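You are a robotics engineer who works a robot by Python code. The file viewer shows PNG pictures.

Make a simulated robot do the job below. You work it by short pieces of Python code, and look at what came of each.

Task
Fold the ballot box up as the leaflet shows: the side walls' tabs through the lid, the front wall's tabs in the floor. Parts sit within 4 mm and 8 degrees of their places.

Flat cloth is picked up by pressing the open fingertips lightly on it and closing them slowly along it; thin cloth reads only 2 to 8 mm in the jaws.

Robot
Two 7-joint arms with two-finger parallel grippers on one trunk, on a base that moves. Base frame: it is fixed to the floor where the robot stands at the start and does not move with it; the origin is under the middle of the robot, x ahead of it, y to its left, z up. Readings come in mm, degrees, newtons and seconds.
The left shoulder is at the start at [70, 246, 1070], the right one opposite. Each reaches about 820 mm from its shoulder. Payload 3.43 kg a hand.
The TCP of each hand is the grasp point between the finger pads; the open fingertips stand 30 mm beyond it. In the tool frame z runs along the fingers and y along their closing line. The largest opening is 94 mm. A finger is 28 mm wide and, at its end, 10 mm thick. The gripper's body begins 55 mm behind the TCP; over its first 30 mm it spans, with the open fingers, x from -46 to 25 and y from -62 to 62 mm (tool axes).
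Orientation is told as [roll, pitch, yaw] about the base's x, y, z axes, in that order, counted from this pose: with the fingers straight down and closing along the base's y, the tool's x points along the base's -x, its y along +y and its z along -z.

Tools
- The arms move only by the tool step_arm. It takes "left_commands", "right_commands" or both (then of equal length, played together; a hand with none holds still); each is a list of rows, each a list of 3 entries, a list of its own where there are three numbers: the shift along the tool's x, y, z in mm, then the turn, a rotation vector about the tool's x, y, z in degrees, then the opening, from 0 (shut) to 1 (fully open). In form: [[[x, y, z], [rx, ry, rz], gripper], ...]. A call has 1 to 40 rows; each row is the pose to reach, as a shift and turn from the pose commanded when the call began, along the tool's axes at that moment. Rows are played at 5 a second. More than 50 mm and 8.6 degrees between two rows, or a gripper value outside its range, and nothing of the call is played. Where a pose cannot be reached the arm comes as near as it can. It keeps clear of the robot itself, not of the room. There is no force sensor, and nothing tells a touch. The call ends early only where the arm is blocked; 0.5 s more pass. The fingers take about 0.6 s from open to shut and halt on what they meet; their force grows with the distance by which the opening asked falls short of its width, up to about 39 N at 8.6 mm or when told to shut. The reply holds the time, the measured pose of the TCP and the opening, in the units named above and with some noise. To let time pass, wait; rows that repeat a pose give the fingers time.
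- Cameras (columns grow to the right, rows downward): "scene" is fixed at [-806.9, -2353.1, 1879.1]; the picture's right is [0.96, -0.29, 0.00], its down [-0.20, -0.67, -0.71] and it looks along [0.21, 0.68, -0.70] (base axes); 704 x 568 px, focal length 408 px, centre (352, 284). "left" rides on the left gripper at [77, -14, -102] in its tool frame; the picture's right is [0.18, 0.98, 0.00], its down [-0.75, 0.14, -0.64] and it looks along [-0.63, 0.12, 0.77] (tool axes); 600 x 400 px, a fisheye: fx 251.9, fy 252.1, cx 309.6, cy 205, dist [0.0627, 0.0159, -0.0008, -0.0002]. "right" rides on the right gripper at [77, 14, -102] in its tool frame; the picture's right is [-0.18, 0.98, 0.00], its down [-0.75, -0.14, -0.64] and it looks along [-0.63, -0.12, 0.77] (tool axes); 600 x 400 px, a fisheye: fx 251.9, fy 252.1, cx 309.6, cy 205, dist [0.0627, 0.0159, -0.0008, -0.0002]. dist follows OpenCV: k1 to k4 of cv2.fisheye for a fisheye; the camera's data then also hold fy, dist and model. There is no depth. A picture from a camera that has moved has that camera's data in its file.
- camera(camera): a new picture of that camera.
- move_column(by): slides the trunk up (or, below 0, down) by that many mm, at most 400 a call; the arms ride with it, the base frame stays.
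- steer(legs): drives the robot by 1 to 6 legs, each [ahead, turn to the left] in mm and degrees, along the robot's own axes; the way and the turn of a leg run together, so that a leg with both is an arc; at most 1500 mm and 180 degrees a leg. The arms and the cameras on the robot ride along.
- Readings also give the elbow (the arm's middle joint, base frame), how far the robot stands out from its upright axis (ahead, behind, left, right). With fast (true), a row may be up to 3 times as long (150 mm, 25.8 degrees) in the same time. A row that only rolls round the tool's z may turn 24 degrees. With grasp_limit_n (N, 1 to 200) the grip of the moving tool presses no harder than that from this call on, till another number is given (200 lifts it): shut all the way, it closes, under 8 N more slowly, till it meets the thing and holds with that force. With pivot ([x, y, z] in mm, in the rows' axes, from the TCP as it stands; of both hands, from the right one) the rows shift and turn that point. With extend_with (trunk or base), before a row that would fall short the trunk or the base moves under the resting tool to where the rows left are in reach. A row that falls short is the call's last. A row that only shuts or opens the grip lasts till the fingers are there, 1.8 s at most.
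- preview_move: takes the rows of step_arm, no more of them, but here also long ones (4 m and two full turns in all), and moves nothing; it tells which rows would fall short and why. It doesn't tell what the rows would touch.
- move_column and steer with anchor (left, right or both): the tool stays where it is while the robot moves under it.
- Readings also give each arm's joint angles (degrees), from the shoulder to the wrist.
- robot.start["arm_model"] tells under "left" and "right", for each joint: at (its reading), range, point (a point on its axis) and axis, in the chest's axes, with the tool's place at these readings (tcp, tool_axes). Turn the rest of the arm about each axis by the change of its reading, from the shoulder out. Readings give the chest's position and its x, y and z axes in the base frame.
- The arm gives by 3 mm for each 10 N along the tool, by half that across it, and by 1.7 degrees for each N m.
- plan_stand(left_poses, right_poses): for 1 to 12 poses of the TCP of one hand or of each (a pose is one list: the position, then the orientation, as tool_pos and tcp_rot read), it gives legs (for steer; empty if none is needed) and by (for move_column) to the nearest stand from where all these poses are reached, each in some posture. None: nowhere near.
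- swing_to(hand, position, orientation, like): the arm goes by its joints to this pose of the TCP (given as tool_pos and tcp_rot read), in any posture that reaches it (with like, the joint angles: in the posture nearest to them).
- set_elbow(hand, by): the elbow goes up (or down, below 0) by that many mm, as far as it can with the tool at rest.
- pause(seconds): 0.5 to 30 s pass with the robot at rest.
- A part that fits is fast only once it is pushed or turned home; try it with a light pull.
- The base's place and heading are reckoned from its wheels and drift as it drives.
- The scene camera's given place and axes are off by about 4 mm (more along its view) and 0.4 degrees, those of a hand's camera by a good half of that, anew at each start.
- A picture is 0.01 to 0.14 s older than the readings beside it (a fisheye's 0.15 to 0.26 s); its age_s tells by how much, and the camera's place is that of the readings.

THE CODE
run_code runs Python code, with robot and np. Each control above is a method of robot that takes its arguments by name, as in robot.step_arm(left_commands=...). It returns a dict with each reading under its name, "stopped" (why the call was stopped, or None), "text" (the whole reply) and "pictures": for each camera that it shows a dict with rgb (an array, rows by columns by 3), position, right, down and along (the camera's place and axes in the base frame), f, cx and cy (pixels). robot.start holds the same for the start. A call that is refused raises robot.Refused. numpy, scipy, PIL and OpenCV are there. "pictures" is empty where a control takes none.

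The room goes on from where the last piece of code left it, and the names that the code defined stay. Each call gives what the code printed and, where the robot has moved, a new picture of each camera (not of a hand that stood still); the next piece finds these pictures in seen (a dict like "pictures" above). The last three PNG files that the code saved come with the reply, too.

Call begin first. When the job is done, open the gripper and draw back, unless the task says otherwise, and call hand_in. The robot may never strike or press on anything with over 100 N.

Request:
begin()

```text
The code runs in /workdir/runs/start0.
t: 0.0
left_tool_pos: [509.2, 261.0, 1100.0]
left_tcp_rot: [0.1, -0.2, 0.0]
left_grip_width: 93.9
left_joint angles: [164.3, 2.9, 0.4, 87.9, 24.0, -91.1, 27.3]
left_elbow: [176.0, 260.3, 1340.0]
right_tool_pos: [404.1, -129.7, 1073.7]
right_tcp_rot: [0.0, -0.1, -0.1]
right_grip_width: 94.1
right_joint angles: [147.4, 38.5, 59.9, 111.2, 100.4, 104.1, -153.4]
right_elbow: [212.4, -407.9, 1265.8]
trunk travel left (down, up): [-650.0, 190.0]
robot x, y, heading: [0.8, -0.1, 0.1]
stands out: [565.0, 272.0, 323.0, 481.0]
chest position: [0.3, -0.2, 1070.2]
chest axes: [[1.0, 0.0, -0.0001], [0.0, 1.0, 0.0], [0.0001, 0.0, 1.0]]
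at 0 s; pictures: scene, right, left
```

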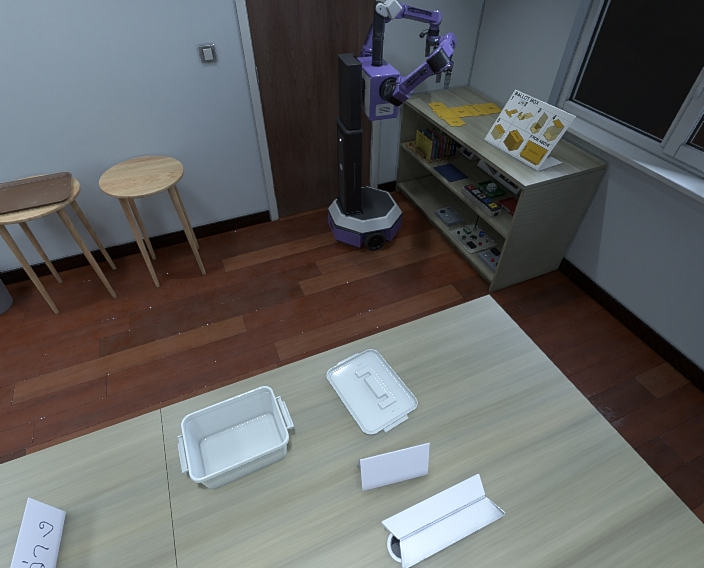

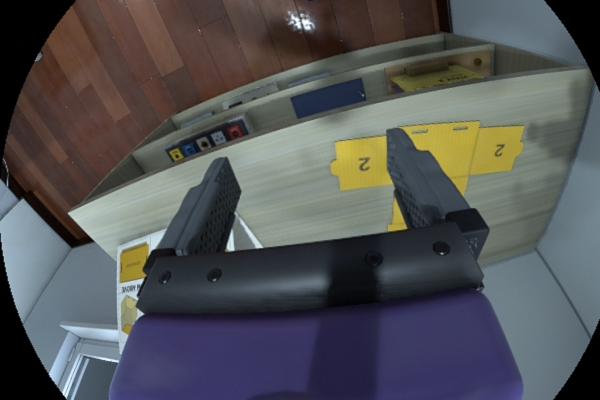

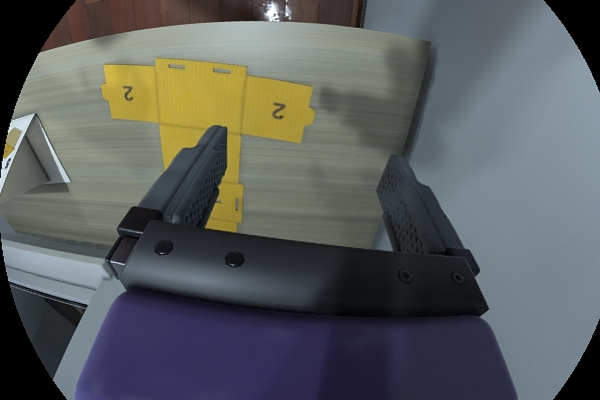

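```python
import numpy as np, cv2, json
from PIL import Image
s=robot.start
print(s.keys())
for k,v in s.items():
    if k not in('pictures','text'): print(k,v)
for k,p in s['pictures'].items():
    print(k,{a:(b if a!='rgb' else b.shape) for a,b in p.items()})
im=s['pictures']['scene']['rgb']
Image.fromarray(im[60:200,400:620]).resize((1320,840),Image.LANCZOS).save('z.png')
```

```text
dict_keys(['stopped', 'text', 't', 'left_tool_pos', 'left_tcp_rot', 'left_grip_width', 'left_joint angles', 'left_elbow', 'right_tool_pos', 'right_tcp_rot', 'right_grip_width', 'right_joint angles', 'right_elbow', 'trunk travel left (down, up)', 'robot x, y, heading', 'stands out', 'chest position', 'chest axes', 'pictures', 'arm_model'])
stopped None
t 0.0
left_tool_pos [509.2, 261.0, 1100.0]
left_tcp_rot [0.1, -0.2, 0.0]
left_grip_width 93.9
left_joint angles [164.3, 2.9, 0.4, 87.9, 24.0, -91.1, 27.3]
left_elbow [176.0, 260.3, 1340.0]
right_tool_pos [404.1, -129.7, 1073.7]
right_tcp_rot [0.0, -0.1, -0.1]
right_grip_width 94.1
right_joint angles [147.4, 38.5, 59.9, 111.2, 100.4, 104.1, -153.4]
right_elbow [212.4, -407.9, 1265.8]
trunk travel left (down, up) [-650.0, 190.0]
robot x, y, heading [0.8, -0.1, 0.1]
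stands out [565.0, 272.0, 323.0, 481.0]
chest position [0.3, -0.2, 1070.2]
chest axes [[1.0, 0.0, -0.0001], [0.0, 1.0, 0.0], [0.0001, 0.0, 1.0]]
arm_model {'left': {'at': [164.26, 2.93, 0.35, 87.9, 24.02, -91.11, 27.28], 'range': [[-66.0, 170.0], [-23.0, 147.0], [-147.0, 147.0], [2.0, 144.0], [-164.0, 164.0], [-164.0, 164.0], [-172.0, 172.0]], 'point': [[69.9, 177.1, 0.1], [69.9, 246.3, 0.1], [93.4, 250.7, 83.6], [176.8, 260.9, 270.4], [287.8, 262.0, 274.0], [508.9, 261.0, 220.5], [508.9, 261.0, 165.5]], 'axis': [[0.0, -1.0, 0.0], [-0.9626, 0.0, 0.2711], [-0.2707, -0.051, -0.9613], [-0.0079, 0.9987, -0.0508], [-0.9719, 0.0043, 0.2353], [-0.3969, -0.7697, 0.5], [-0.0003, -0.0001, 1.0]], 'slides': [False, False, False, False, False, False, False], 'tcp': [508.9, 261.0, 30.5], 'tool_axes': [[-1.0, 0.0, -0.0003], [0.0, 1.0, 0.0001], [0.0003, 0.0001, -1.0]]}, 'right': {'at': [147.44, 38.5, 59.88, 111.24, 100.37, 104.06, -153.44], 'range': [[-66.0, 170.0], [-23.0, 147.0], [-147.0, 147.0], [2.0, 144.0], [-164.0, 164.0], [-164.0, 164.0], [-172.0, 172.0]], 'point': [[69.9, -177.1, 0.1], [69.9, -246.3, 0.1], [106.4, -300.3, 57.4], [212.9, -406.4, 196.5], [287.0, -324.7, 209.5], [403.4, -129.9, 194.2], [403.4, -129.9, 139.2]], 'axis': [[0.0, -1.0, 0.0], [0.8429, 0.0, -0.538], [0.4211, -0.6225, 0.6597], [-0.5611, 0.3927, 0.7287], [0.5118, 0.8565, -0.0675], [-0.3856, 0.775, -0.5007], [0.0012, -0.0002, -1.0]], 'slides': [False, False, False, False, False, False, False], 'tcp': [403.6, -129.9, 4.2], 'tool_axes': [[-1.0, 0.0012, -0.0012], [0.0012, 1.0, -0.0002], [0.0012, -0.0002, -1.0]]}}
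scene {'position': array([ -806.9, -2353.1,  1879.1]), 'right': array([ 0.9572, -0.2896,  0.    ]), 'down': array([-0.2027, -0.6701, -0.7141]), 'along': array([ 0.2068,  0.6835, -0.7   ]), 'f': 407.6, 'cx': 352.0, 'cy': 284.0, 'age_s': 0.093, 'rgb': (568, 704, 3)}
right {'position': array([ 327.9, -115.6, 1175.6]), 'right': array([ 1.863e-01,  9.825e-01, -7.000e-04]), 'down': array([ 0.7536, -0.1425,  0.6416]), 'along': array([ 0.6303, -0.12  , -0.767 ]), 'f': 251.9, 'cx': 309.6, 'cy': 205.0, 'fy': 252.1, 'dist': array([ 0.0627,  0.0159, -0.0008, -0.0002]), 'model': 'fisheye', 'age_s': 0.209, 'rgb': (400, 600, 3)}
left {'position': array([ 432.4,  246.6, 1202.6]), 'right': array([-1.847e-01,  9.828e-01, -5.000e-04]), 'down': array([0.754 , 0.142 , 0.6414]), 'along': array([ 0.6304,  0.1181, -0.7672]), 'f': 251.9, 'cx': 309.6, 'cy': 205.0, 'fy': 252.1, 'dist': array([ 0.0627,  0.0159, -0.0008, -0.0002]), 'model': 'fisheye', 'age_s': 0.194, 'rgb': (400, 600, 3)}
at 0 s; pictures: z.png
```

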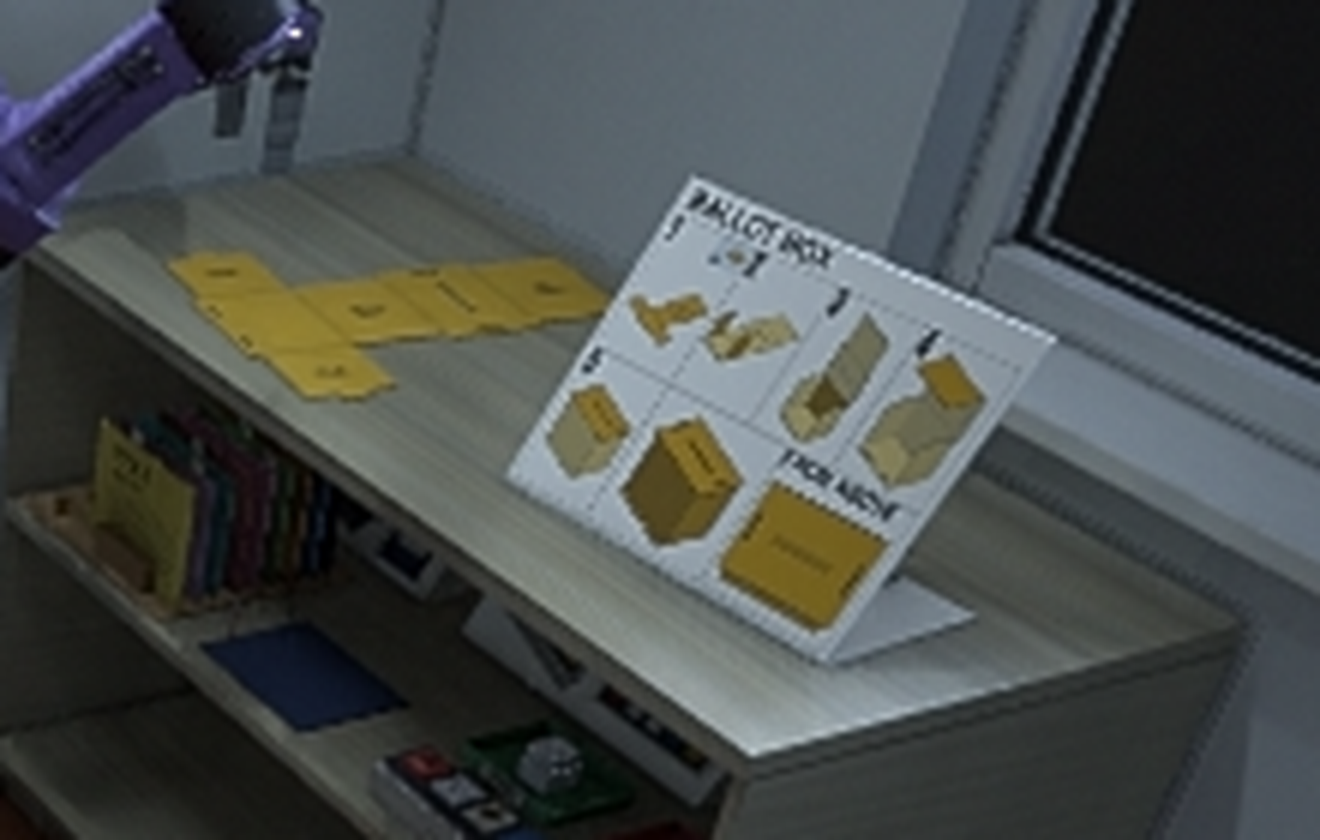

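```python
from scipy.spatial.transform import Rotation as Rot, Slerp
from scipy.optimize import least_squares
R0=np.diag([-1.,1,-1])
def rpy2R(r): return Rot.from_euler('xyz',r,degrees=True).as_matrix()@R0
def R2rpy(R): return Rot.from_matrix(R@R0.T).as_euler('xyz',degrees=True)
def ray(p,uv):
    uv=np.atleast_2d(np.array(uv,float))
    if p.get('model')=='fisheye':
        x=(uv[:,0]-p['cx'])/p['f']; y=(uv[:,1]-p['cy'])/p['fy']
        td=np.hypot(x,y); th=td.copy(); k=p['dist']
        for _ in range(20):
            f=th*(1+k[0]*th**2+k[1]*th**4+k[2]*th**6+k[3]*th**8)-td
            df=1+3*k[0]*th**2+5*k[1]*th**4+7*k[2]*th**6+9*k[3]*th**8
            th-=f/df
        s=np.sin(th)/np.maximum(td,1e-9)
        d=np.stack([x*s,y*s,np.cos(th)],1)
    else:
        d=np.stack([(uv[:,0]-p['cx'])/p['f'],(uv[:,1]-p['cy'])/p['f'],np.ones(len(uv))],1)
        d/=np.linalg.norm(d,axis=1)[:,None]
    M=np.stack([p['right'],p['down'],p['along']],0)
    return d@M
def proj(p,X):
    X=np.atleast_2d(np.array(X,float))
    M=np.stack([p['right'],p['down'],p['along']],0)
    c=(X-p['position'])@M.T
    if p.get('model')=='fisheye':
        r=np.hypot(c[:,0],c[:,1]); th=np.arctan2(r,c[:,2]); k=p['dist']
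        td=th*(1+k[0]*th**2+k[1]*th**4+k[2]*th**6+k[3]*th**8)
        s=td/np.maximum(r,1e-9)
        return np.stack([p['cx']+p['f']*c[:,0]*s,p['cy']+p['fy']*c[:,1]*s],1)
    return np.stack([p['cx']+p['f']*c[:,0]/c[:,2],p['cy']+p['f']*c[:,1]/c[:,2]],1)
def onz(p,uv,z):
    d=ray(p,uv); t=(z-p['position'][2])/d[:,2]
    return p['position']+d*t[:,None]
def tri(obs):
    A=np.zeros((3,3));b=np.zeros(3)
    for p,uv in obs:
        d=ray(p,uv)[0]; M=np.eye(3)-np.outer(d,d); A+=M; b+=M@p['position']
    X=np.linalg.solve(A,b)
    return X,[np.round(proj(p,X)[0]-uv,1) for p,uv in obs]
np.set_printoptions(precision=1,suppress=True,linewidth=150)
L=s['pictures']['left'];Rr=s['pictures']['right'];S=s['pictures']['scene']
print(tri([(L,(127,93)),(Rr,(364,164))]))
print(tri([(L,(279,111)),(Rr,(499,150))]))
print(tri([(L,(177,66)),(Rr,(420,132))]))
print(tri([(L,(222,71)),(Rr,(460,128))]))
print(tri([(L,(430,41)),(Rr,(589,68))]))
print(tri([(S,(400+755/6,60+755/6)),(Rr,(68,211))]))
```

```text
(array([571.2, -62.9, 789.9]), [array([ 0.4, -0.9]), array([-0.1,  1. ])])
(array([581.2, 221.2, 782.2]), [array([ 0.1, -0.2]), array([-0. ,  0.1])])
(array([521.4,  40.8, 787.2]), [array([-0.1,  0.1]), array([ 0. , -0.1])])
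(array([523.8, 119.7, 784.9]), [array([ 0.1, -0.3]), array([-0.1,  0.3])])
(array([412.1, 442.5, 766. ]), [array([-1.4,  1.9]), array([ 1. , -1.7])])
(array([ 560.3, -858.3,  779.5]), [array([-1.7,  1.2]), array([-0.2,  3.4])])
at 0 s; pictures: none, as the robot has not moved
```

```python
print(onz(S,[(400+507/6,60+475/6),(400+830/6,60+665/6),(400+975/6,60+615/6)],785))
print(onz(S,[(400+410/6,60+150/6),(400+1245/6,60+622/6),(400+755/6,60+755/6)],785))
def ortho(p,x0,x1,y0,y1,z,res=2,grid=50):
    # picture up = +x, left = +y
    xs=np.arange(x1,x0,-1/res); ys=np.arange(y1,y0,-1/res)
    X,Y=np.meshgrid(xs,ys,indexing='ij')
    uv=proj(p,np.stack([X.ravel(),Y.ravel(),np.full(X.size,z)],1)).astype(np.float32)
    im=cv2.remap(p['rgb'],uv[:,0].reshape(X.shape),uv[:,1].reshape(X.shape),cv2.INTER_CUBIC)
    if grid:
        for x in np.arange(np.ceil(x0/grid)*grid,x1,grid):
            r=int((x1-x)*res); cv2.line(im,(0,r),(12,r),(255,0,0),1); cv2.putText(im,str(int(x)),(14,r+4),0,0.4,(255,0,0),1)
        for y in np.arange(np.ceil(y0/grid)*grid,y1,grid):
            c=int((y1-y)*res); cv2.line(im,(c,0),(c,12),(255,0,0),1); cv2.putText(im,str(int(y)),(c-12,24),0,0.4,(255,0,0),1)
    return im
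def save(im,n): Image.fromarray(im).save(n)
save(ortho(L,400,1100,-300,500,785,1.3),'a.png')
save(ortho(S,400,1100,-900,500,785,0.9),'b.png')
```

```text
[[ 639.6 -324.4  785. ]
 [ 721.  -745.6  785. ]
 [ 903.5 -705.3  785. ]]
[[ 995.9  536.6  785. ]
 [1131.5 -787.9  785. ]
 [ 568.7 -858.3  785. ]]
at 0 s; pictures: a.png, b.png
```

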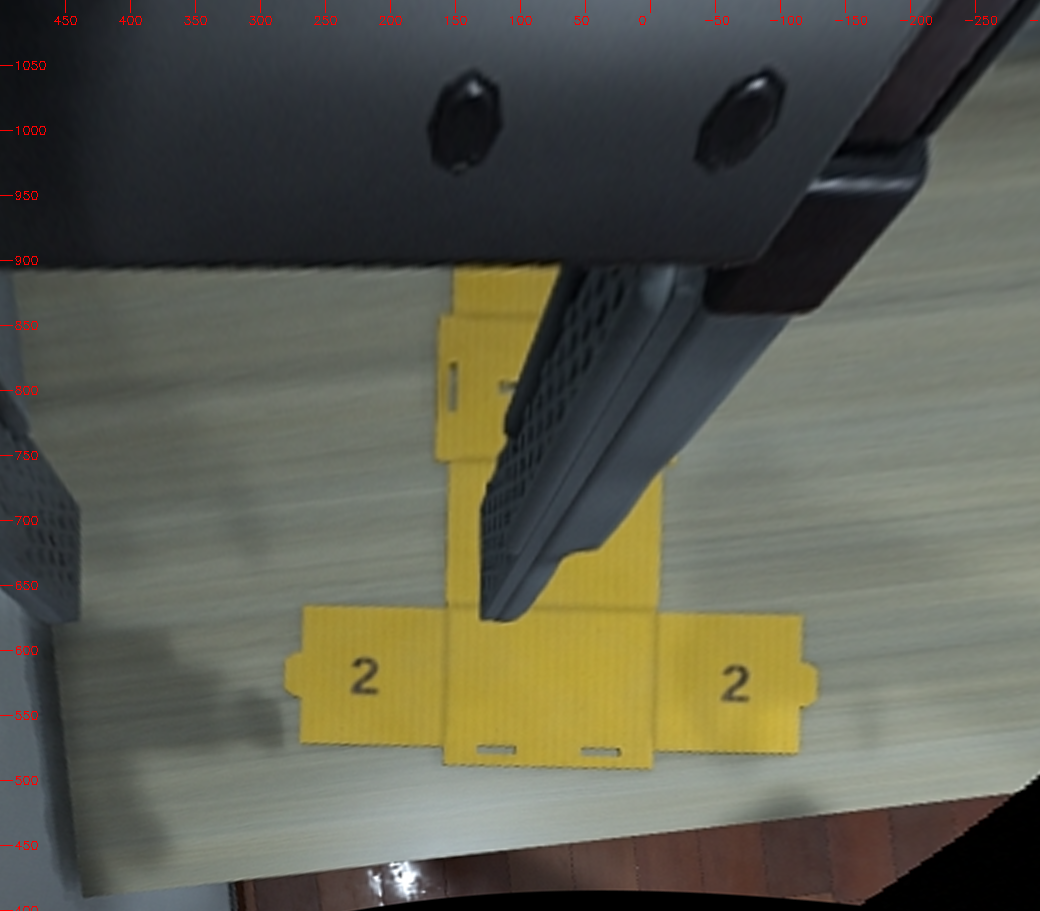

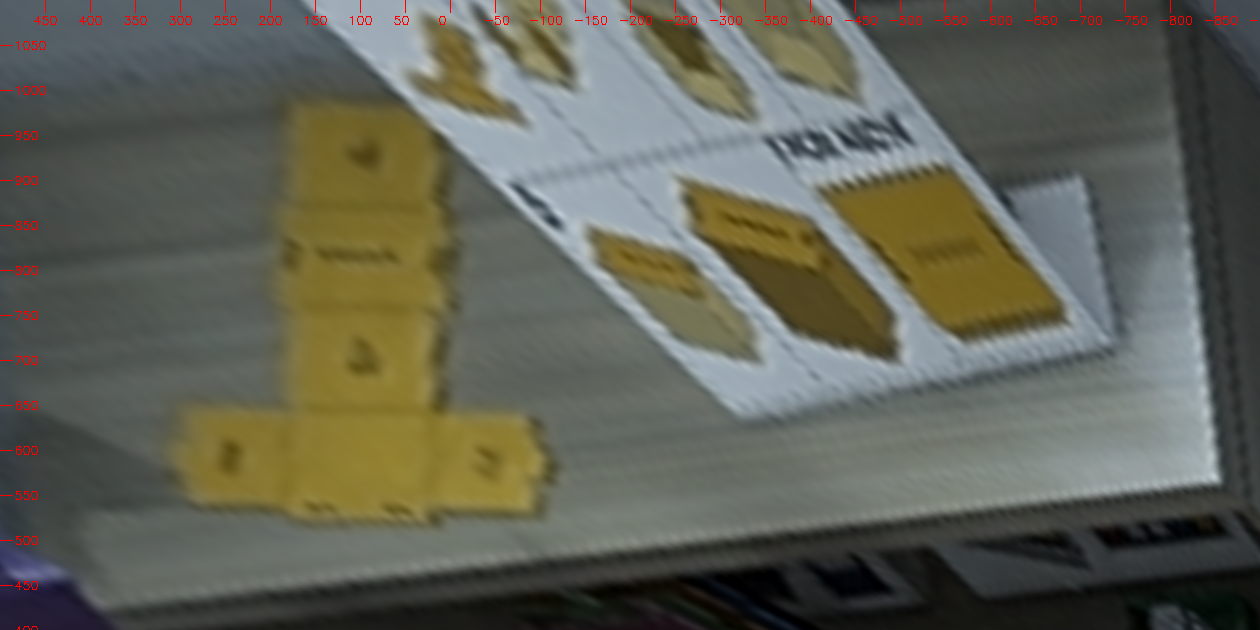

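```python
last=dict(s)
def meas(h,r=None):
    r=r or last
    return np.array(r[h+'_tool_pos'],float),rpy2R(r[h+'_tcp_rot'])
cmd={h:list(meas(h))+[1.0] for h in('left','right')}
def upd(r):
    for k,v in r.items():
        if k not in('pictures','text'): last[k]=v
    return r
def resync(h):
    p,R=meas(h); cmd[h][0]=p; cmd[h][1]=R
def interp(a,b,n):
    sl=Slerp([0,1],Rot.from_matrix([a[1],b[1]]))
    return [(a[0]+(b[0]-a[0])*i/n,sl(i/n).as_matrix(),a[2]+(b[2]-a[2])*i/n) for i in range(1,n+1)]
def ang(A,B): return np.degrees(Rot.from_matrix(A.T@B).magnitude())
def nsteps(a,b,v,w): return max(1,int(np.ceil(max(np.linalg.norm(b[0]-a[0])/v,ang(a[1],b[1])/w))))
def norm_t(t,prev):
    p,R,g=(list(t)+[None,None])[:3]
    p=prev[0] if p is None else np.array(p,float)
    if R is None: R=prev[1]
    R=np.array(R,float)
    if R.shape==(3,): R=rpy2R(R)
    return (p,R,prev[2] if g is None else g)
def path(h,ts,v=40,w=7.5):
    prev=tuple(cmd[h]); out=[]
    for t in ts:
        t=norm_t(t,prev); out+=interp(prev,t,nsteps(prev,t,v,w)); prev=t
    return out
def rows(h,ps):
    p0,Ro,_=cmd[h]
    return [[(Ro.T@(p-p0)).tolist(),Rot.from_matrix(Ro.T@R).as_rotvec(degrees=True).tolist(),float(np.clip(g,0,1))] for p,R,g in ps]
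def status(hs=('left','right')):
    for h in hs:
        p,R=meas(h)
        print(h,p,np.array(last[h+'_tcp_rot']),'w',last[h+'_grip_width'],'err',p-cmd[h][0],round(ang(R,cmd[h][1]),1),'J',np.round(last[h+'_joint angles']),'elb',np.round(last[h+'_elbow']))
def play(P,quiet=False,**kw):
    n=max(len(v) for v in P.values())
    P={h:v+[v[-1]]*(n-len(v)) for h,v in P.items()}
    for i in range(0,n,40):
        r=upd(robot.step_arm(**{h+'_commands':rows(h,v[i:i+40]) for h,v in P.items()},**kw))
        for h,v in P.items(): cmd[h]=list(v[i:i+40][-1])
        if r['stopped']:
            print('STOPPED',r['stopped']); print(r['text']); status(P.keys())
            for h in P: resync(h)
            return False
    if not quiet: status(P.keys())
    return True
def mv(h,*ts,v=40,w=7.5,**kw): return play({h:path(h,ts,v,w)},**kw)
def prev(h,*ts,v=400,w=30):
    ps=path(h,ts,v,w)
    r=robot.preview_move(**{h+'_commands':rows(h,ps[:40])}); print(r['text']); return r
def cam(c):
    r=upd(robot.camera(camera=c)); return r['pictures'][c]
def view(p,target,fov=60,size=(1000,800),up=(0,0,1)):
    a=np.array(target,float)-p['position']; a/=np.linalg.norm(a)
    r=np.cross(a,up); r/=np.linalg.norm(r); d=np.cross(a,r)
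    f=size[0]/2/np.tan(np.radians(fov/2))
    U,V=np.meshgrid(np.arange(size[0])-size[0]/2,np.arange(size[1])-size[1]/2)
    D=a[None]+U.reshape(-1,1)/f*r+V.reshape(-1,1)/f*d
    uv=proj(p,p['position']+D*100).astype(np.float32)
    im=cv2.remap(p['rgb'],uv[:,0].reshape(U.shape),uv[:,1].reshape(U.shape),cv2.INTER_CUBIC)
    return dict(rgb=im,position=p['position'],right=r,down=d,along=a,f=f,cx=size[0]/2,cy=size[1]/2)
prev('right',([540,-480,1060],[0,-35,0]))
```

```text
right hand would fall short: row 2 (row 2: joint 1, 7 at its end (1 is at the shoulder); short by 151.0 mm and 14.0 degrees; another posture of the arm reaches the last pose; with extend_with the robot looks for a place from which the rows are in reach)
at 0 s; pictures: scene
```

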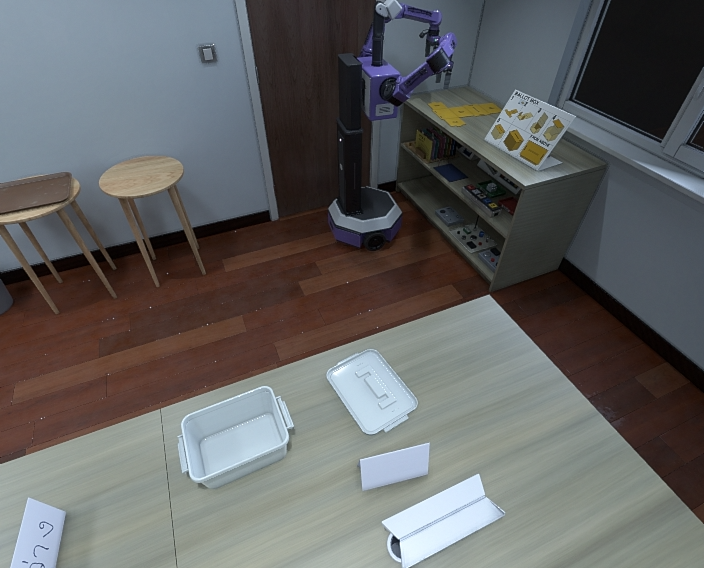

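```python
AM=s['arm_model']
def fk(h,q,full=False):
    m=AM[h]; R=np.eye(3); t=np.zeros(3); pts=[];axs=[]
    for i in range(7):
        a=np.array(m['axis'][i]); a=a/np.linalg.norm(a); p=np.array(m['point'][i])
        pts.append(R@p+t); axs.append(R@a)
        Ri=Rot.from_rotvec(a*np.radians(q[i]-m['at'][i])).as_matrix()
        t=t+R@(p-Ri@p); R=R@Ri
    P=R@np.array(m['tcp'])+t; RR=R@np.array(m['tool_axes']).T
    return (P,RR,np.array(pts),np.array(axs)) if full else (P,RR)
def chest(): 
    return np.array(last['chest position'],float),np.array(last['chest axes']).T
def ik(h,p,R,q0,ch=None,it=80,center=0.0):
    c,C=ch or chest()
    p=C.T@(np.array(p)-c); R=C.T@R
    rg=np.array(AM[h]['range']); q=np.array(q0,float)
    for k in range(it):
        P,RR,pts,axs=fk(h,q,True)
        e=np.r_[p-P,200*Rot.from_matrix(R@RR.T).as_rotvec()]
        if np.linalg.norm(e)<0.2 and (center==0 or k>25): break
        J=np.vstack([np.cross(axs,P-pts).T,200*axs.T])
        free=np.ones(7)
        for _ in range(3):
            Jf=J*free
            Ji=Jf.T@np.linalg.inv(Jf@Jf.T+100*np.eye(6))
            ee=e*min(1,100/np.linalg.norm(e))
            dq=np.degrees(Ji@ee)
            if center and k<25:
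                u=(q-rg.mean(1))/(rg[:,1]-rg[:,0])*2
                dq+=(np.eye(7)-Ji@Jf)@(-center*u**5*free)
            bad=((q+dq<rg[:,0])|(q+dq>rg[:,1]))&(free>0)
            if not bad.any(): break
            free[bad]=0
        q=np.clip(q+dq,rg[:,0],rg[:,1])
    P,RR,pts,axs=fk(h,q,True)
    e=np.r_[p-P,200*Rot.from_matrix(R@RR.T).as_rotvec()]
    return q,np.linalg.norm(e),pts@C.T+c
def margin(h,q):
    rg=np.array(AM[h]['range']); return np.minimum(q-rg[:,0],rg[:,1]-q).min()
rng=np.random.default_rng(0)
def iks(h,p,R,n=25,ch=None,show=True):
    R=np.array(R,float)
    if R.shape==(3,): R=rpy2R(R)
    rg=np.array(AM[h]['range']); out=[]
    for i in range(n):
        q,e,pts=ik(h,p,R,rng.uniform(rg[:,0],rg[:,1]),ch,center=15)
        if e<1 and not any(np.abs(q-o[0]).max()<25 for o in out): out.append((q,margin(h,q),pts[3]))
    out.sort(key=lambda o:-o[1])
    if show:
        for o in out: print(np.round(o[0]),round(o[1]),np.round(o[2]))
    return out
print(fk('right',last['right_joint angles']))
o=iks('right',[540,-480,1060],[0,-35,0])
print()
o=iks('right',[560,-50,850],[0,0,0])
print()
o=iks('left',[560,200,850],[0,0,0])
```

```text
(array([ 403.6, -129.8,    4.2]), array([[-1.,  0.,  0.],
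       [ 0.,  1.,  0.],
       [-0.,  0., -1.]]))
[108.  85.  94.  98. -66. -93.  42.] 46 [ 124. -532. 1090.]
[ -43.   96. -117.   98.  -65.  -89.   41.] 23 [ 119. -532. 1103.]
[159.   2. -38.  98.  61. -50. -51.] 11 [ 194. -273. 1332.]
[ 136.  -17.  -64.   98. -120.   79.   81.] 6 [ 277. -186. 1266.]
[117.  84.  85.  98.  60.  92. 167.] 5 [ 122. -532. 1094.]
[ 112.  -23.  -90.   98. -111.  105.   71.] 0 [ 328. -163. 1176.]

[  91.   19.   84.   76.  -56. -102.   89.] 42 [ 353. -313. 1072.]
[110.  12.  56.  76. -39. -80.  75.] 35 [ 347. -284. 1153.]
[ 103.   16.   67.   76.   81.   88. -151.] 21 [ 351. -300. 1122.]
[124.  -3.  31.  76. -12. -65.  56.] 20 [ 324. -218. 1210.]
[ 58.   8. 132.  76. -11. 146. 168.] 4 [ 327. -267.  934.]

[  90.   42.   85.   87.  -58. -103.   78.] 57 [ 306.  417. 1069.]
[121.  28.  40.  87. -37. -72.  58.] 49 [ 308.  367. 1186.]
[134.  -1.   6.  87.   9. -54.  23.] 22 [ 300.  236. 1249.]
[ 117.   32.   46.   87.   95.   76. -161.] 11 [ 308.  380. 1170.]
[ 100.   40.   71.   87.   71.   94. -163.] 9 [ 307.  412. 1104.]
[ 59.  34. 129.  87.  11. 137. 169.] 3 [296. 389. 955.]
at 0 s; pictures: none, as the robot has not moved
```

```python
def swing(h,p,R,like=None):
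    R=np.array(R,float)
    rpy=R if R.shape==(3,) else R2rpy(R)
    kw={} if like is None else dict(like=[float(x) for x in like])
    r=upd(robot.swing_to(hand=h,position=[float(x) for x in p],orientation=[float(x) for x in rpy],**kw))
    if r['stopped']: print(r['text']); resync(h)
    else: cmd[h][0]=np.array(p,float); cmd[h][1]=rpy2R(rpy)
    status([h])
swing('right',[450,-400,1100],[0,-35,0],[108,85,94,98,-66,-93,42])
mv('right',([560,-500,1040],[0,-45,0]))
p=cam('right')
save(view(p,[740,-520,920],100)['rgb'],'a.png')
```

```text
right [ 450.5 -400.1 1100.2] [  0.3 -34.9  -0.4] w 94.1 err [ 0.5 -0.1  0.2] 0.4 J [ 131.   92.   83.  120.  -55. -109.   64.] elb [  88. -534. 1079.]
right [ 560.1 -501.4 1039.8] [ -0.1 -45.    0.3] w 94.1 err [ 0.1 -1.4 -0.2] 0.2 J [124.  88.  72.  99. -75. -73.  32.] elb [ 104. -535. 1082.]
at 7 s; pictures: scene, right, a.png
```

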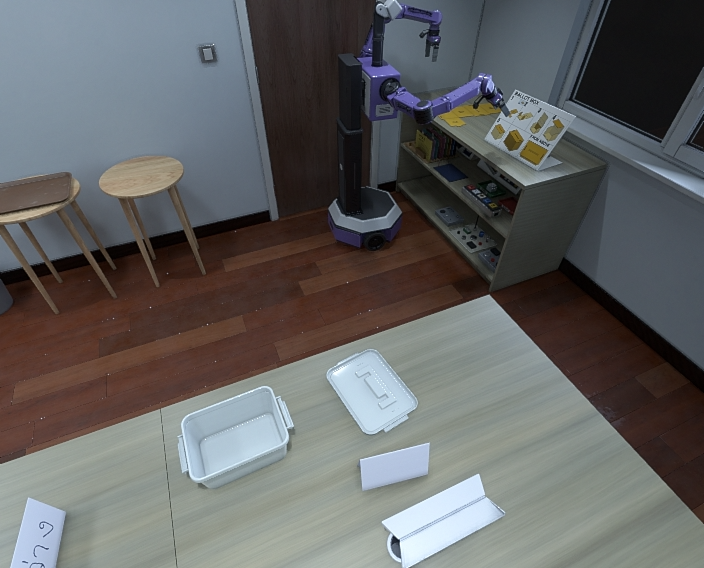

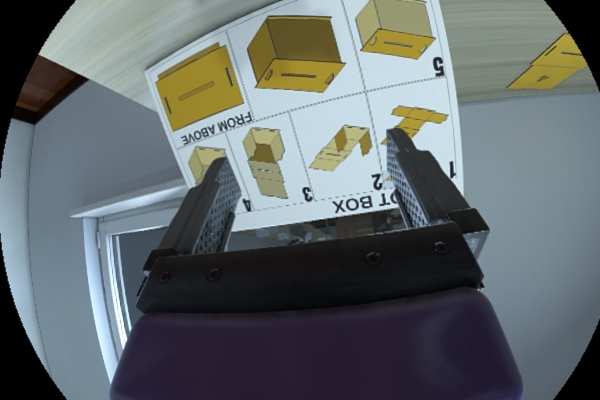

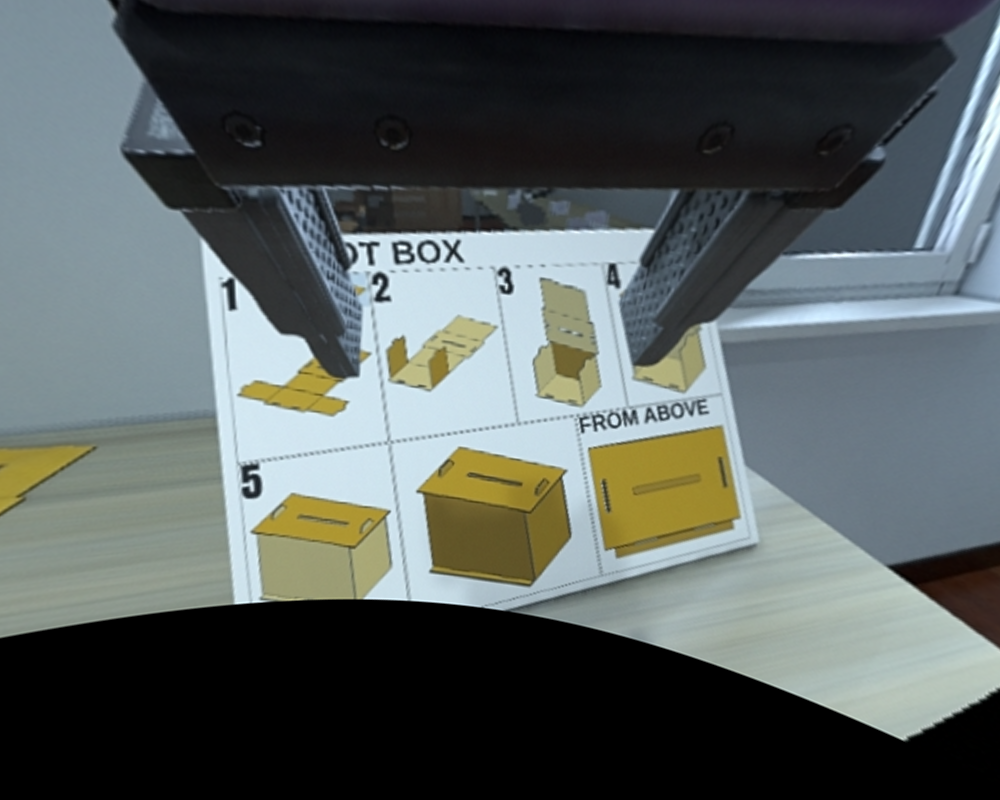

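```python
mv('right',([660,-420,1060],[0,-45,5]))
p=cam('right')
save(view(p,[740,-420,970],75)['rgb'],'a.png')
mv('right',([660,-500,1060],[0,-45,5]),([690,-620,1050],[0,-45,5]))
p=cam('right')
save(view(p,[790,-620,970],75)['rgb'],'b.png')
```

```text
right [ 660.4 -419.1 1061. ] [ -0.2 -45.    5.1] w 94.1 err [0.4 0.9 1. ] 0.1 J [120.  65.  70.  82. -71. -65.  32.] elb [ 205. -496. 1132.]
right [ 689.4 -615.  1049.6] [ -0.1 -45.    5.1] w 94.1 err [-0.6  5.  -0.4] 0.1 J [106.  43.  76.  11. -34. -77. -20.] elb [ 297. -422. 1121.]
at 11 s; pictures: scene, right, a.png, b.png
```

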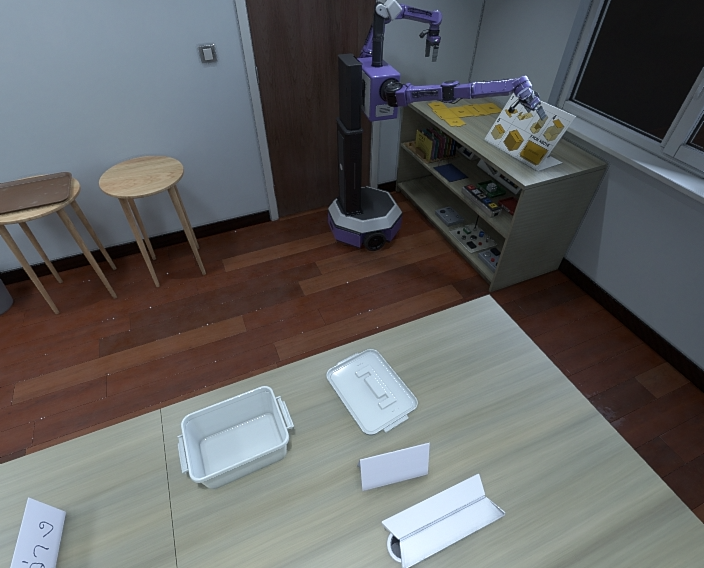

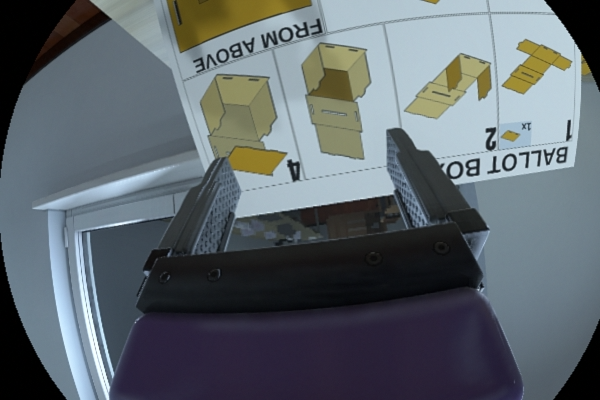

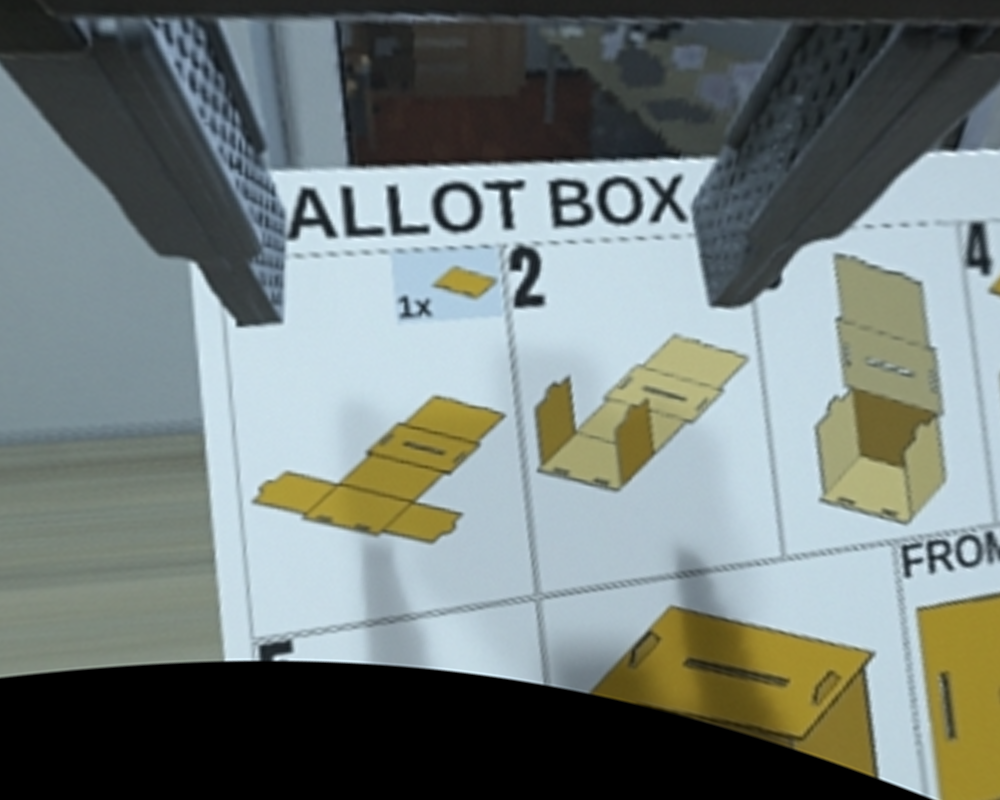

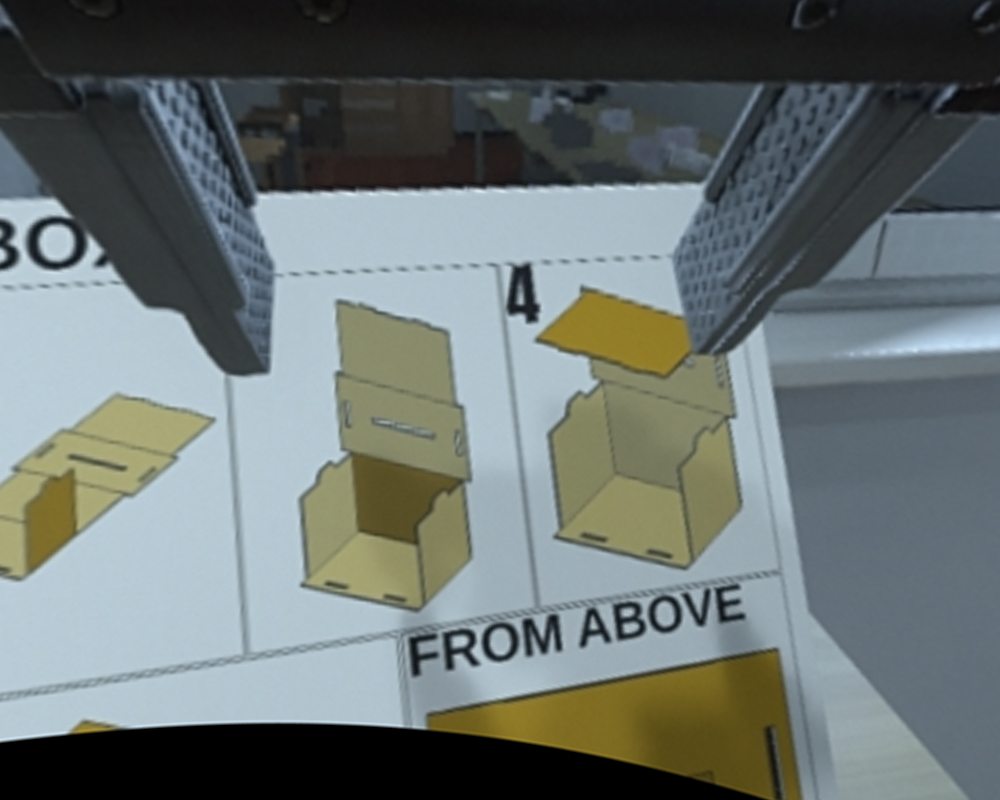

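```python
mv('right',([600,-480,1060],[0,-40,5]),([600,-200,1020],[0,-25,0]),([720,20,950],[0,-25,0]))
V=[]
p=cam('right');V.append(p)
save(ortho(p,480,1020,-170,320,785,2),'a.png')
```

```text
right [712.5  21.1 951. ] [  0.2 -24.7   0.1] w 94.1 err [-7.5  1.1  1. ] 0.4 J [100. -18.  64.  15. -49. -84.  58.] elb [ 339. -132. 1099.]
at 15 s; pictures: scene, right, a.png
```

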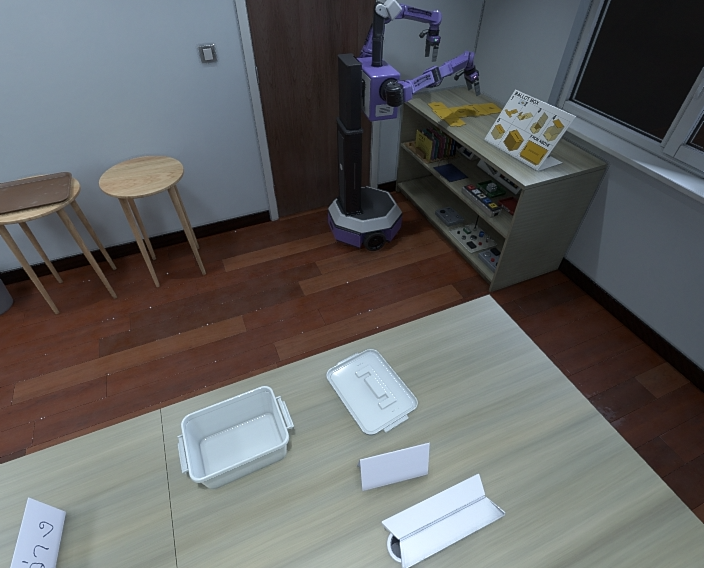

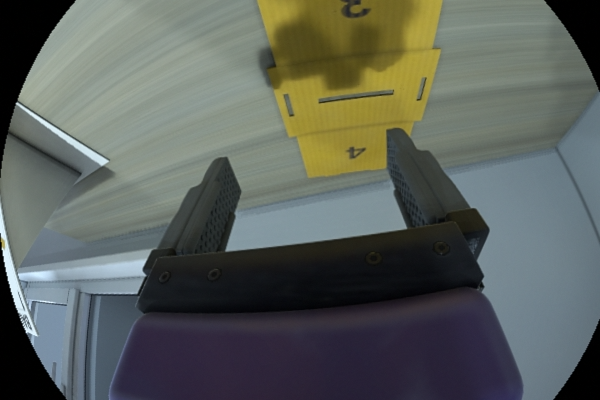

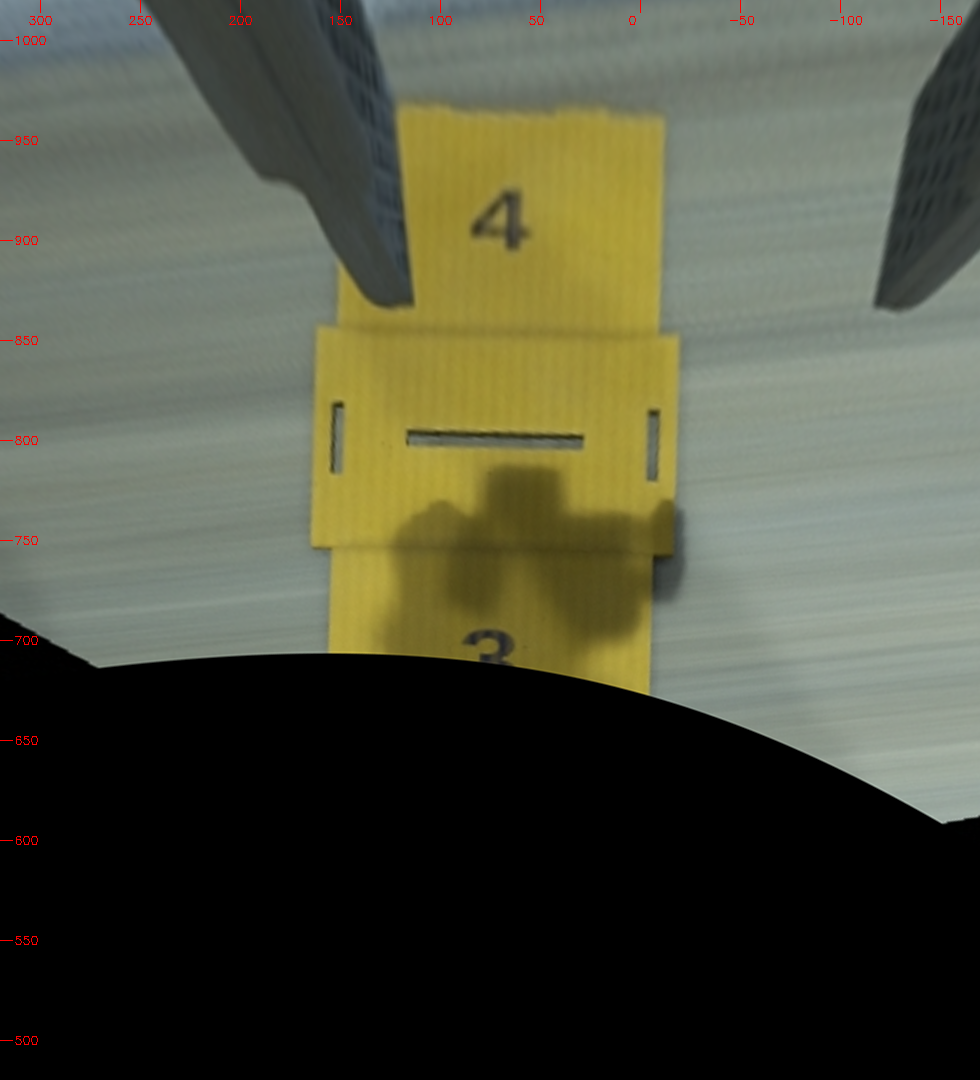

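```python
mv('right',([560,40,920],[0,0,0]))
p=cam('right');V.append(p)
save(ortho(p,480,820,-170,320,785,2.4),'a.png')
mv('right',([540,-90,850],[0,0,0]))
p=cam('right');V.append(p)
save(ortho(p,480,700,-170,100,785,4),'b.png')
```

```text
right [555.7  39.3 921.4] [ 0.1 -0.2  0. ] w 94.1 err [-4.3 -0.7  1.4] 0.2 J [109.   0.  67.  62. -33. -96.  85.] elb [ 350. -220. 1155.]
right [536.1 -90.5 851.3] [ 0.2 -0.1  0. ] w 94.1 err [-3.9 -0.5  1.3] 0.2 J [109.  24.  62.  88. -47. -84.  80.] elb [ 333. -339. 1141.]
at 18 s; pictures: scene, right, a.png, b.png
```

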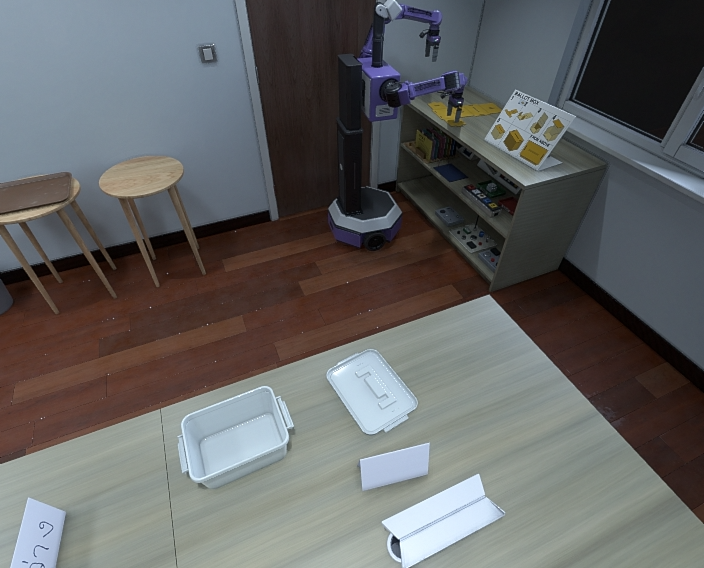

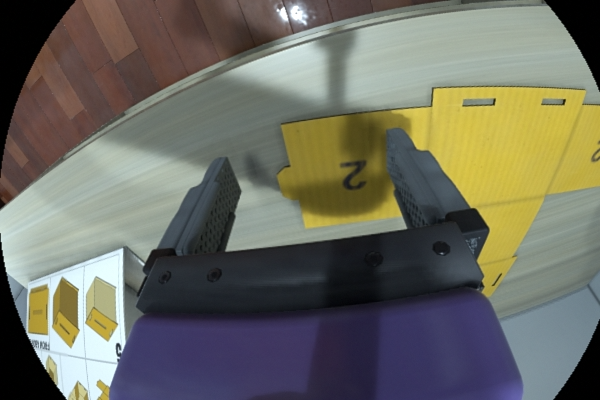

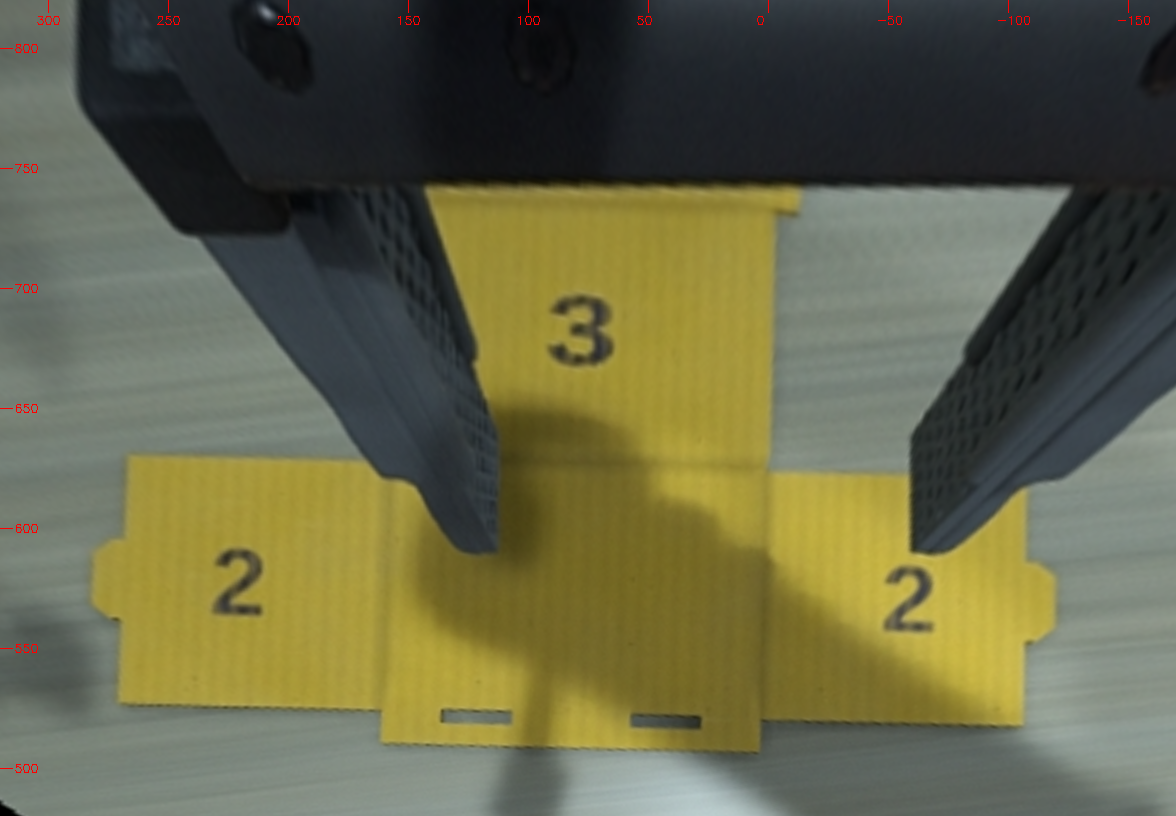

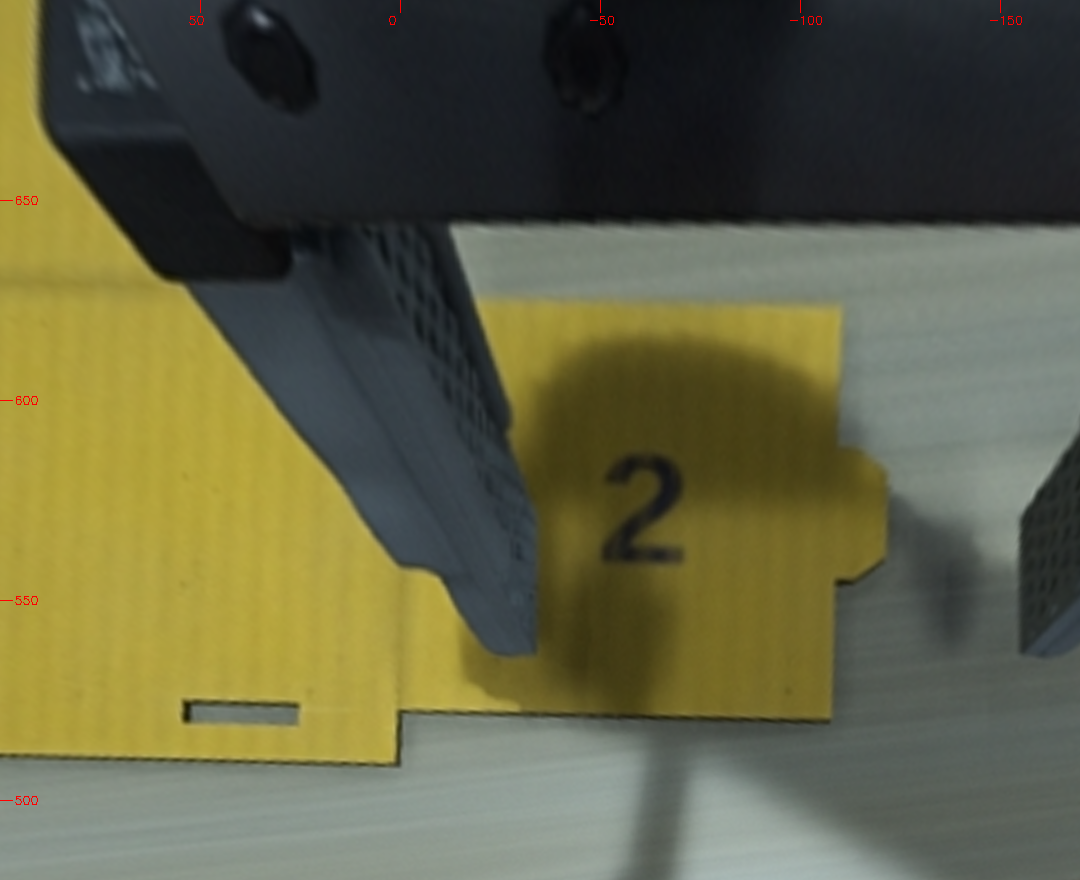

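```python
def shot(*cs,wait=0.6):
    upd(robot.pause(seconds=wait))
    o=[cam(c) for c in cs]
    return o[0] if len(o)==1 else o
mv('right',([480,-90,950],[0,0,0]),([380,-60,950],[0,35,0]))
p=shot('right')
save(ortho(p,0,600,-400,500,150,1.2),'a.png')
```

```text
right [374.8 -59.4 951.6] [ 0.  35.1 -0.2] w 94.1 err [-5.2  0.6  1.6] 0.2 J [ 120.   24.   62.   98.    3. -110.   95.] elb [ 318. -338. 1190.]
at 21 s; pictures: scene, right, a.png
```

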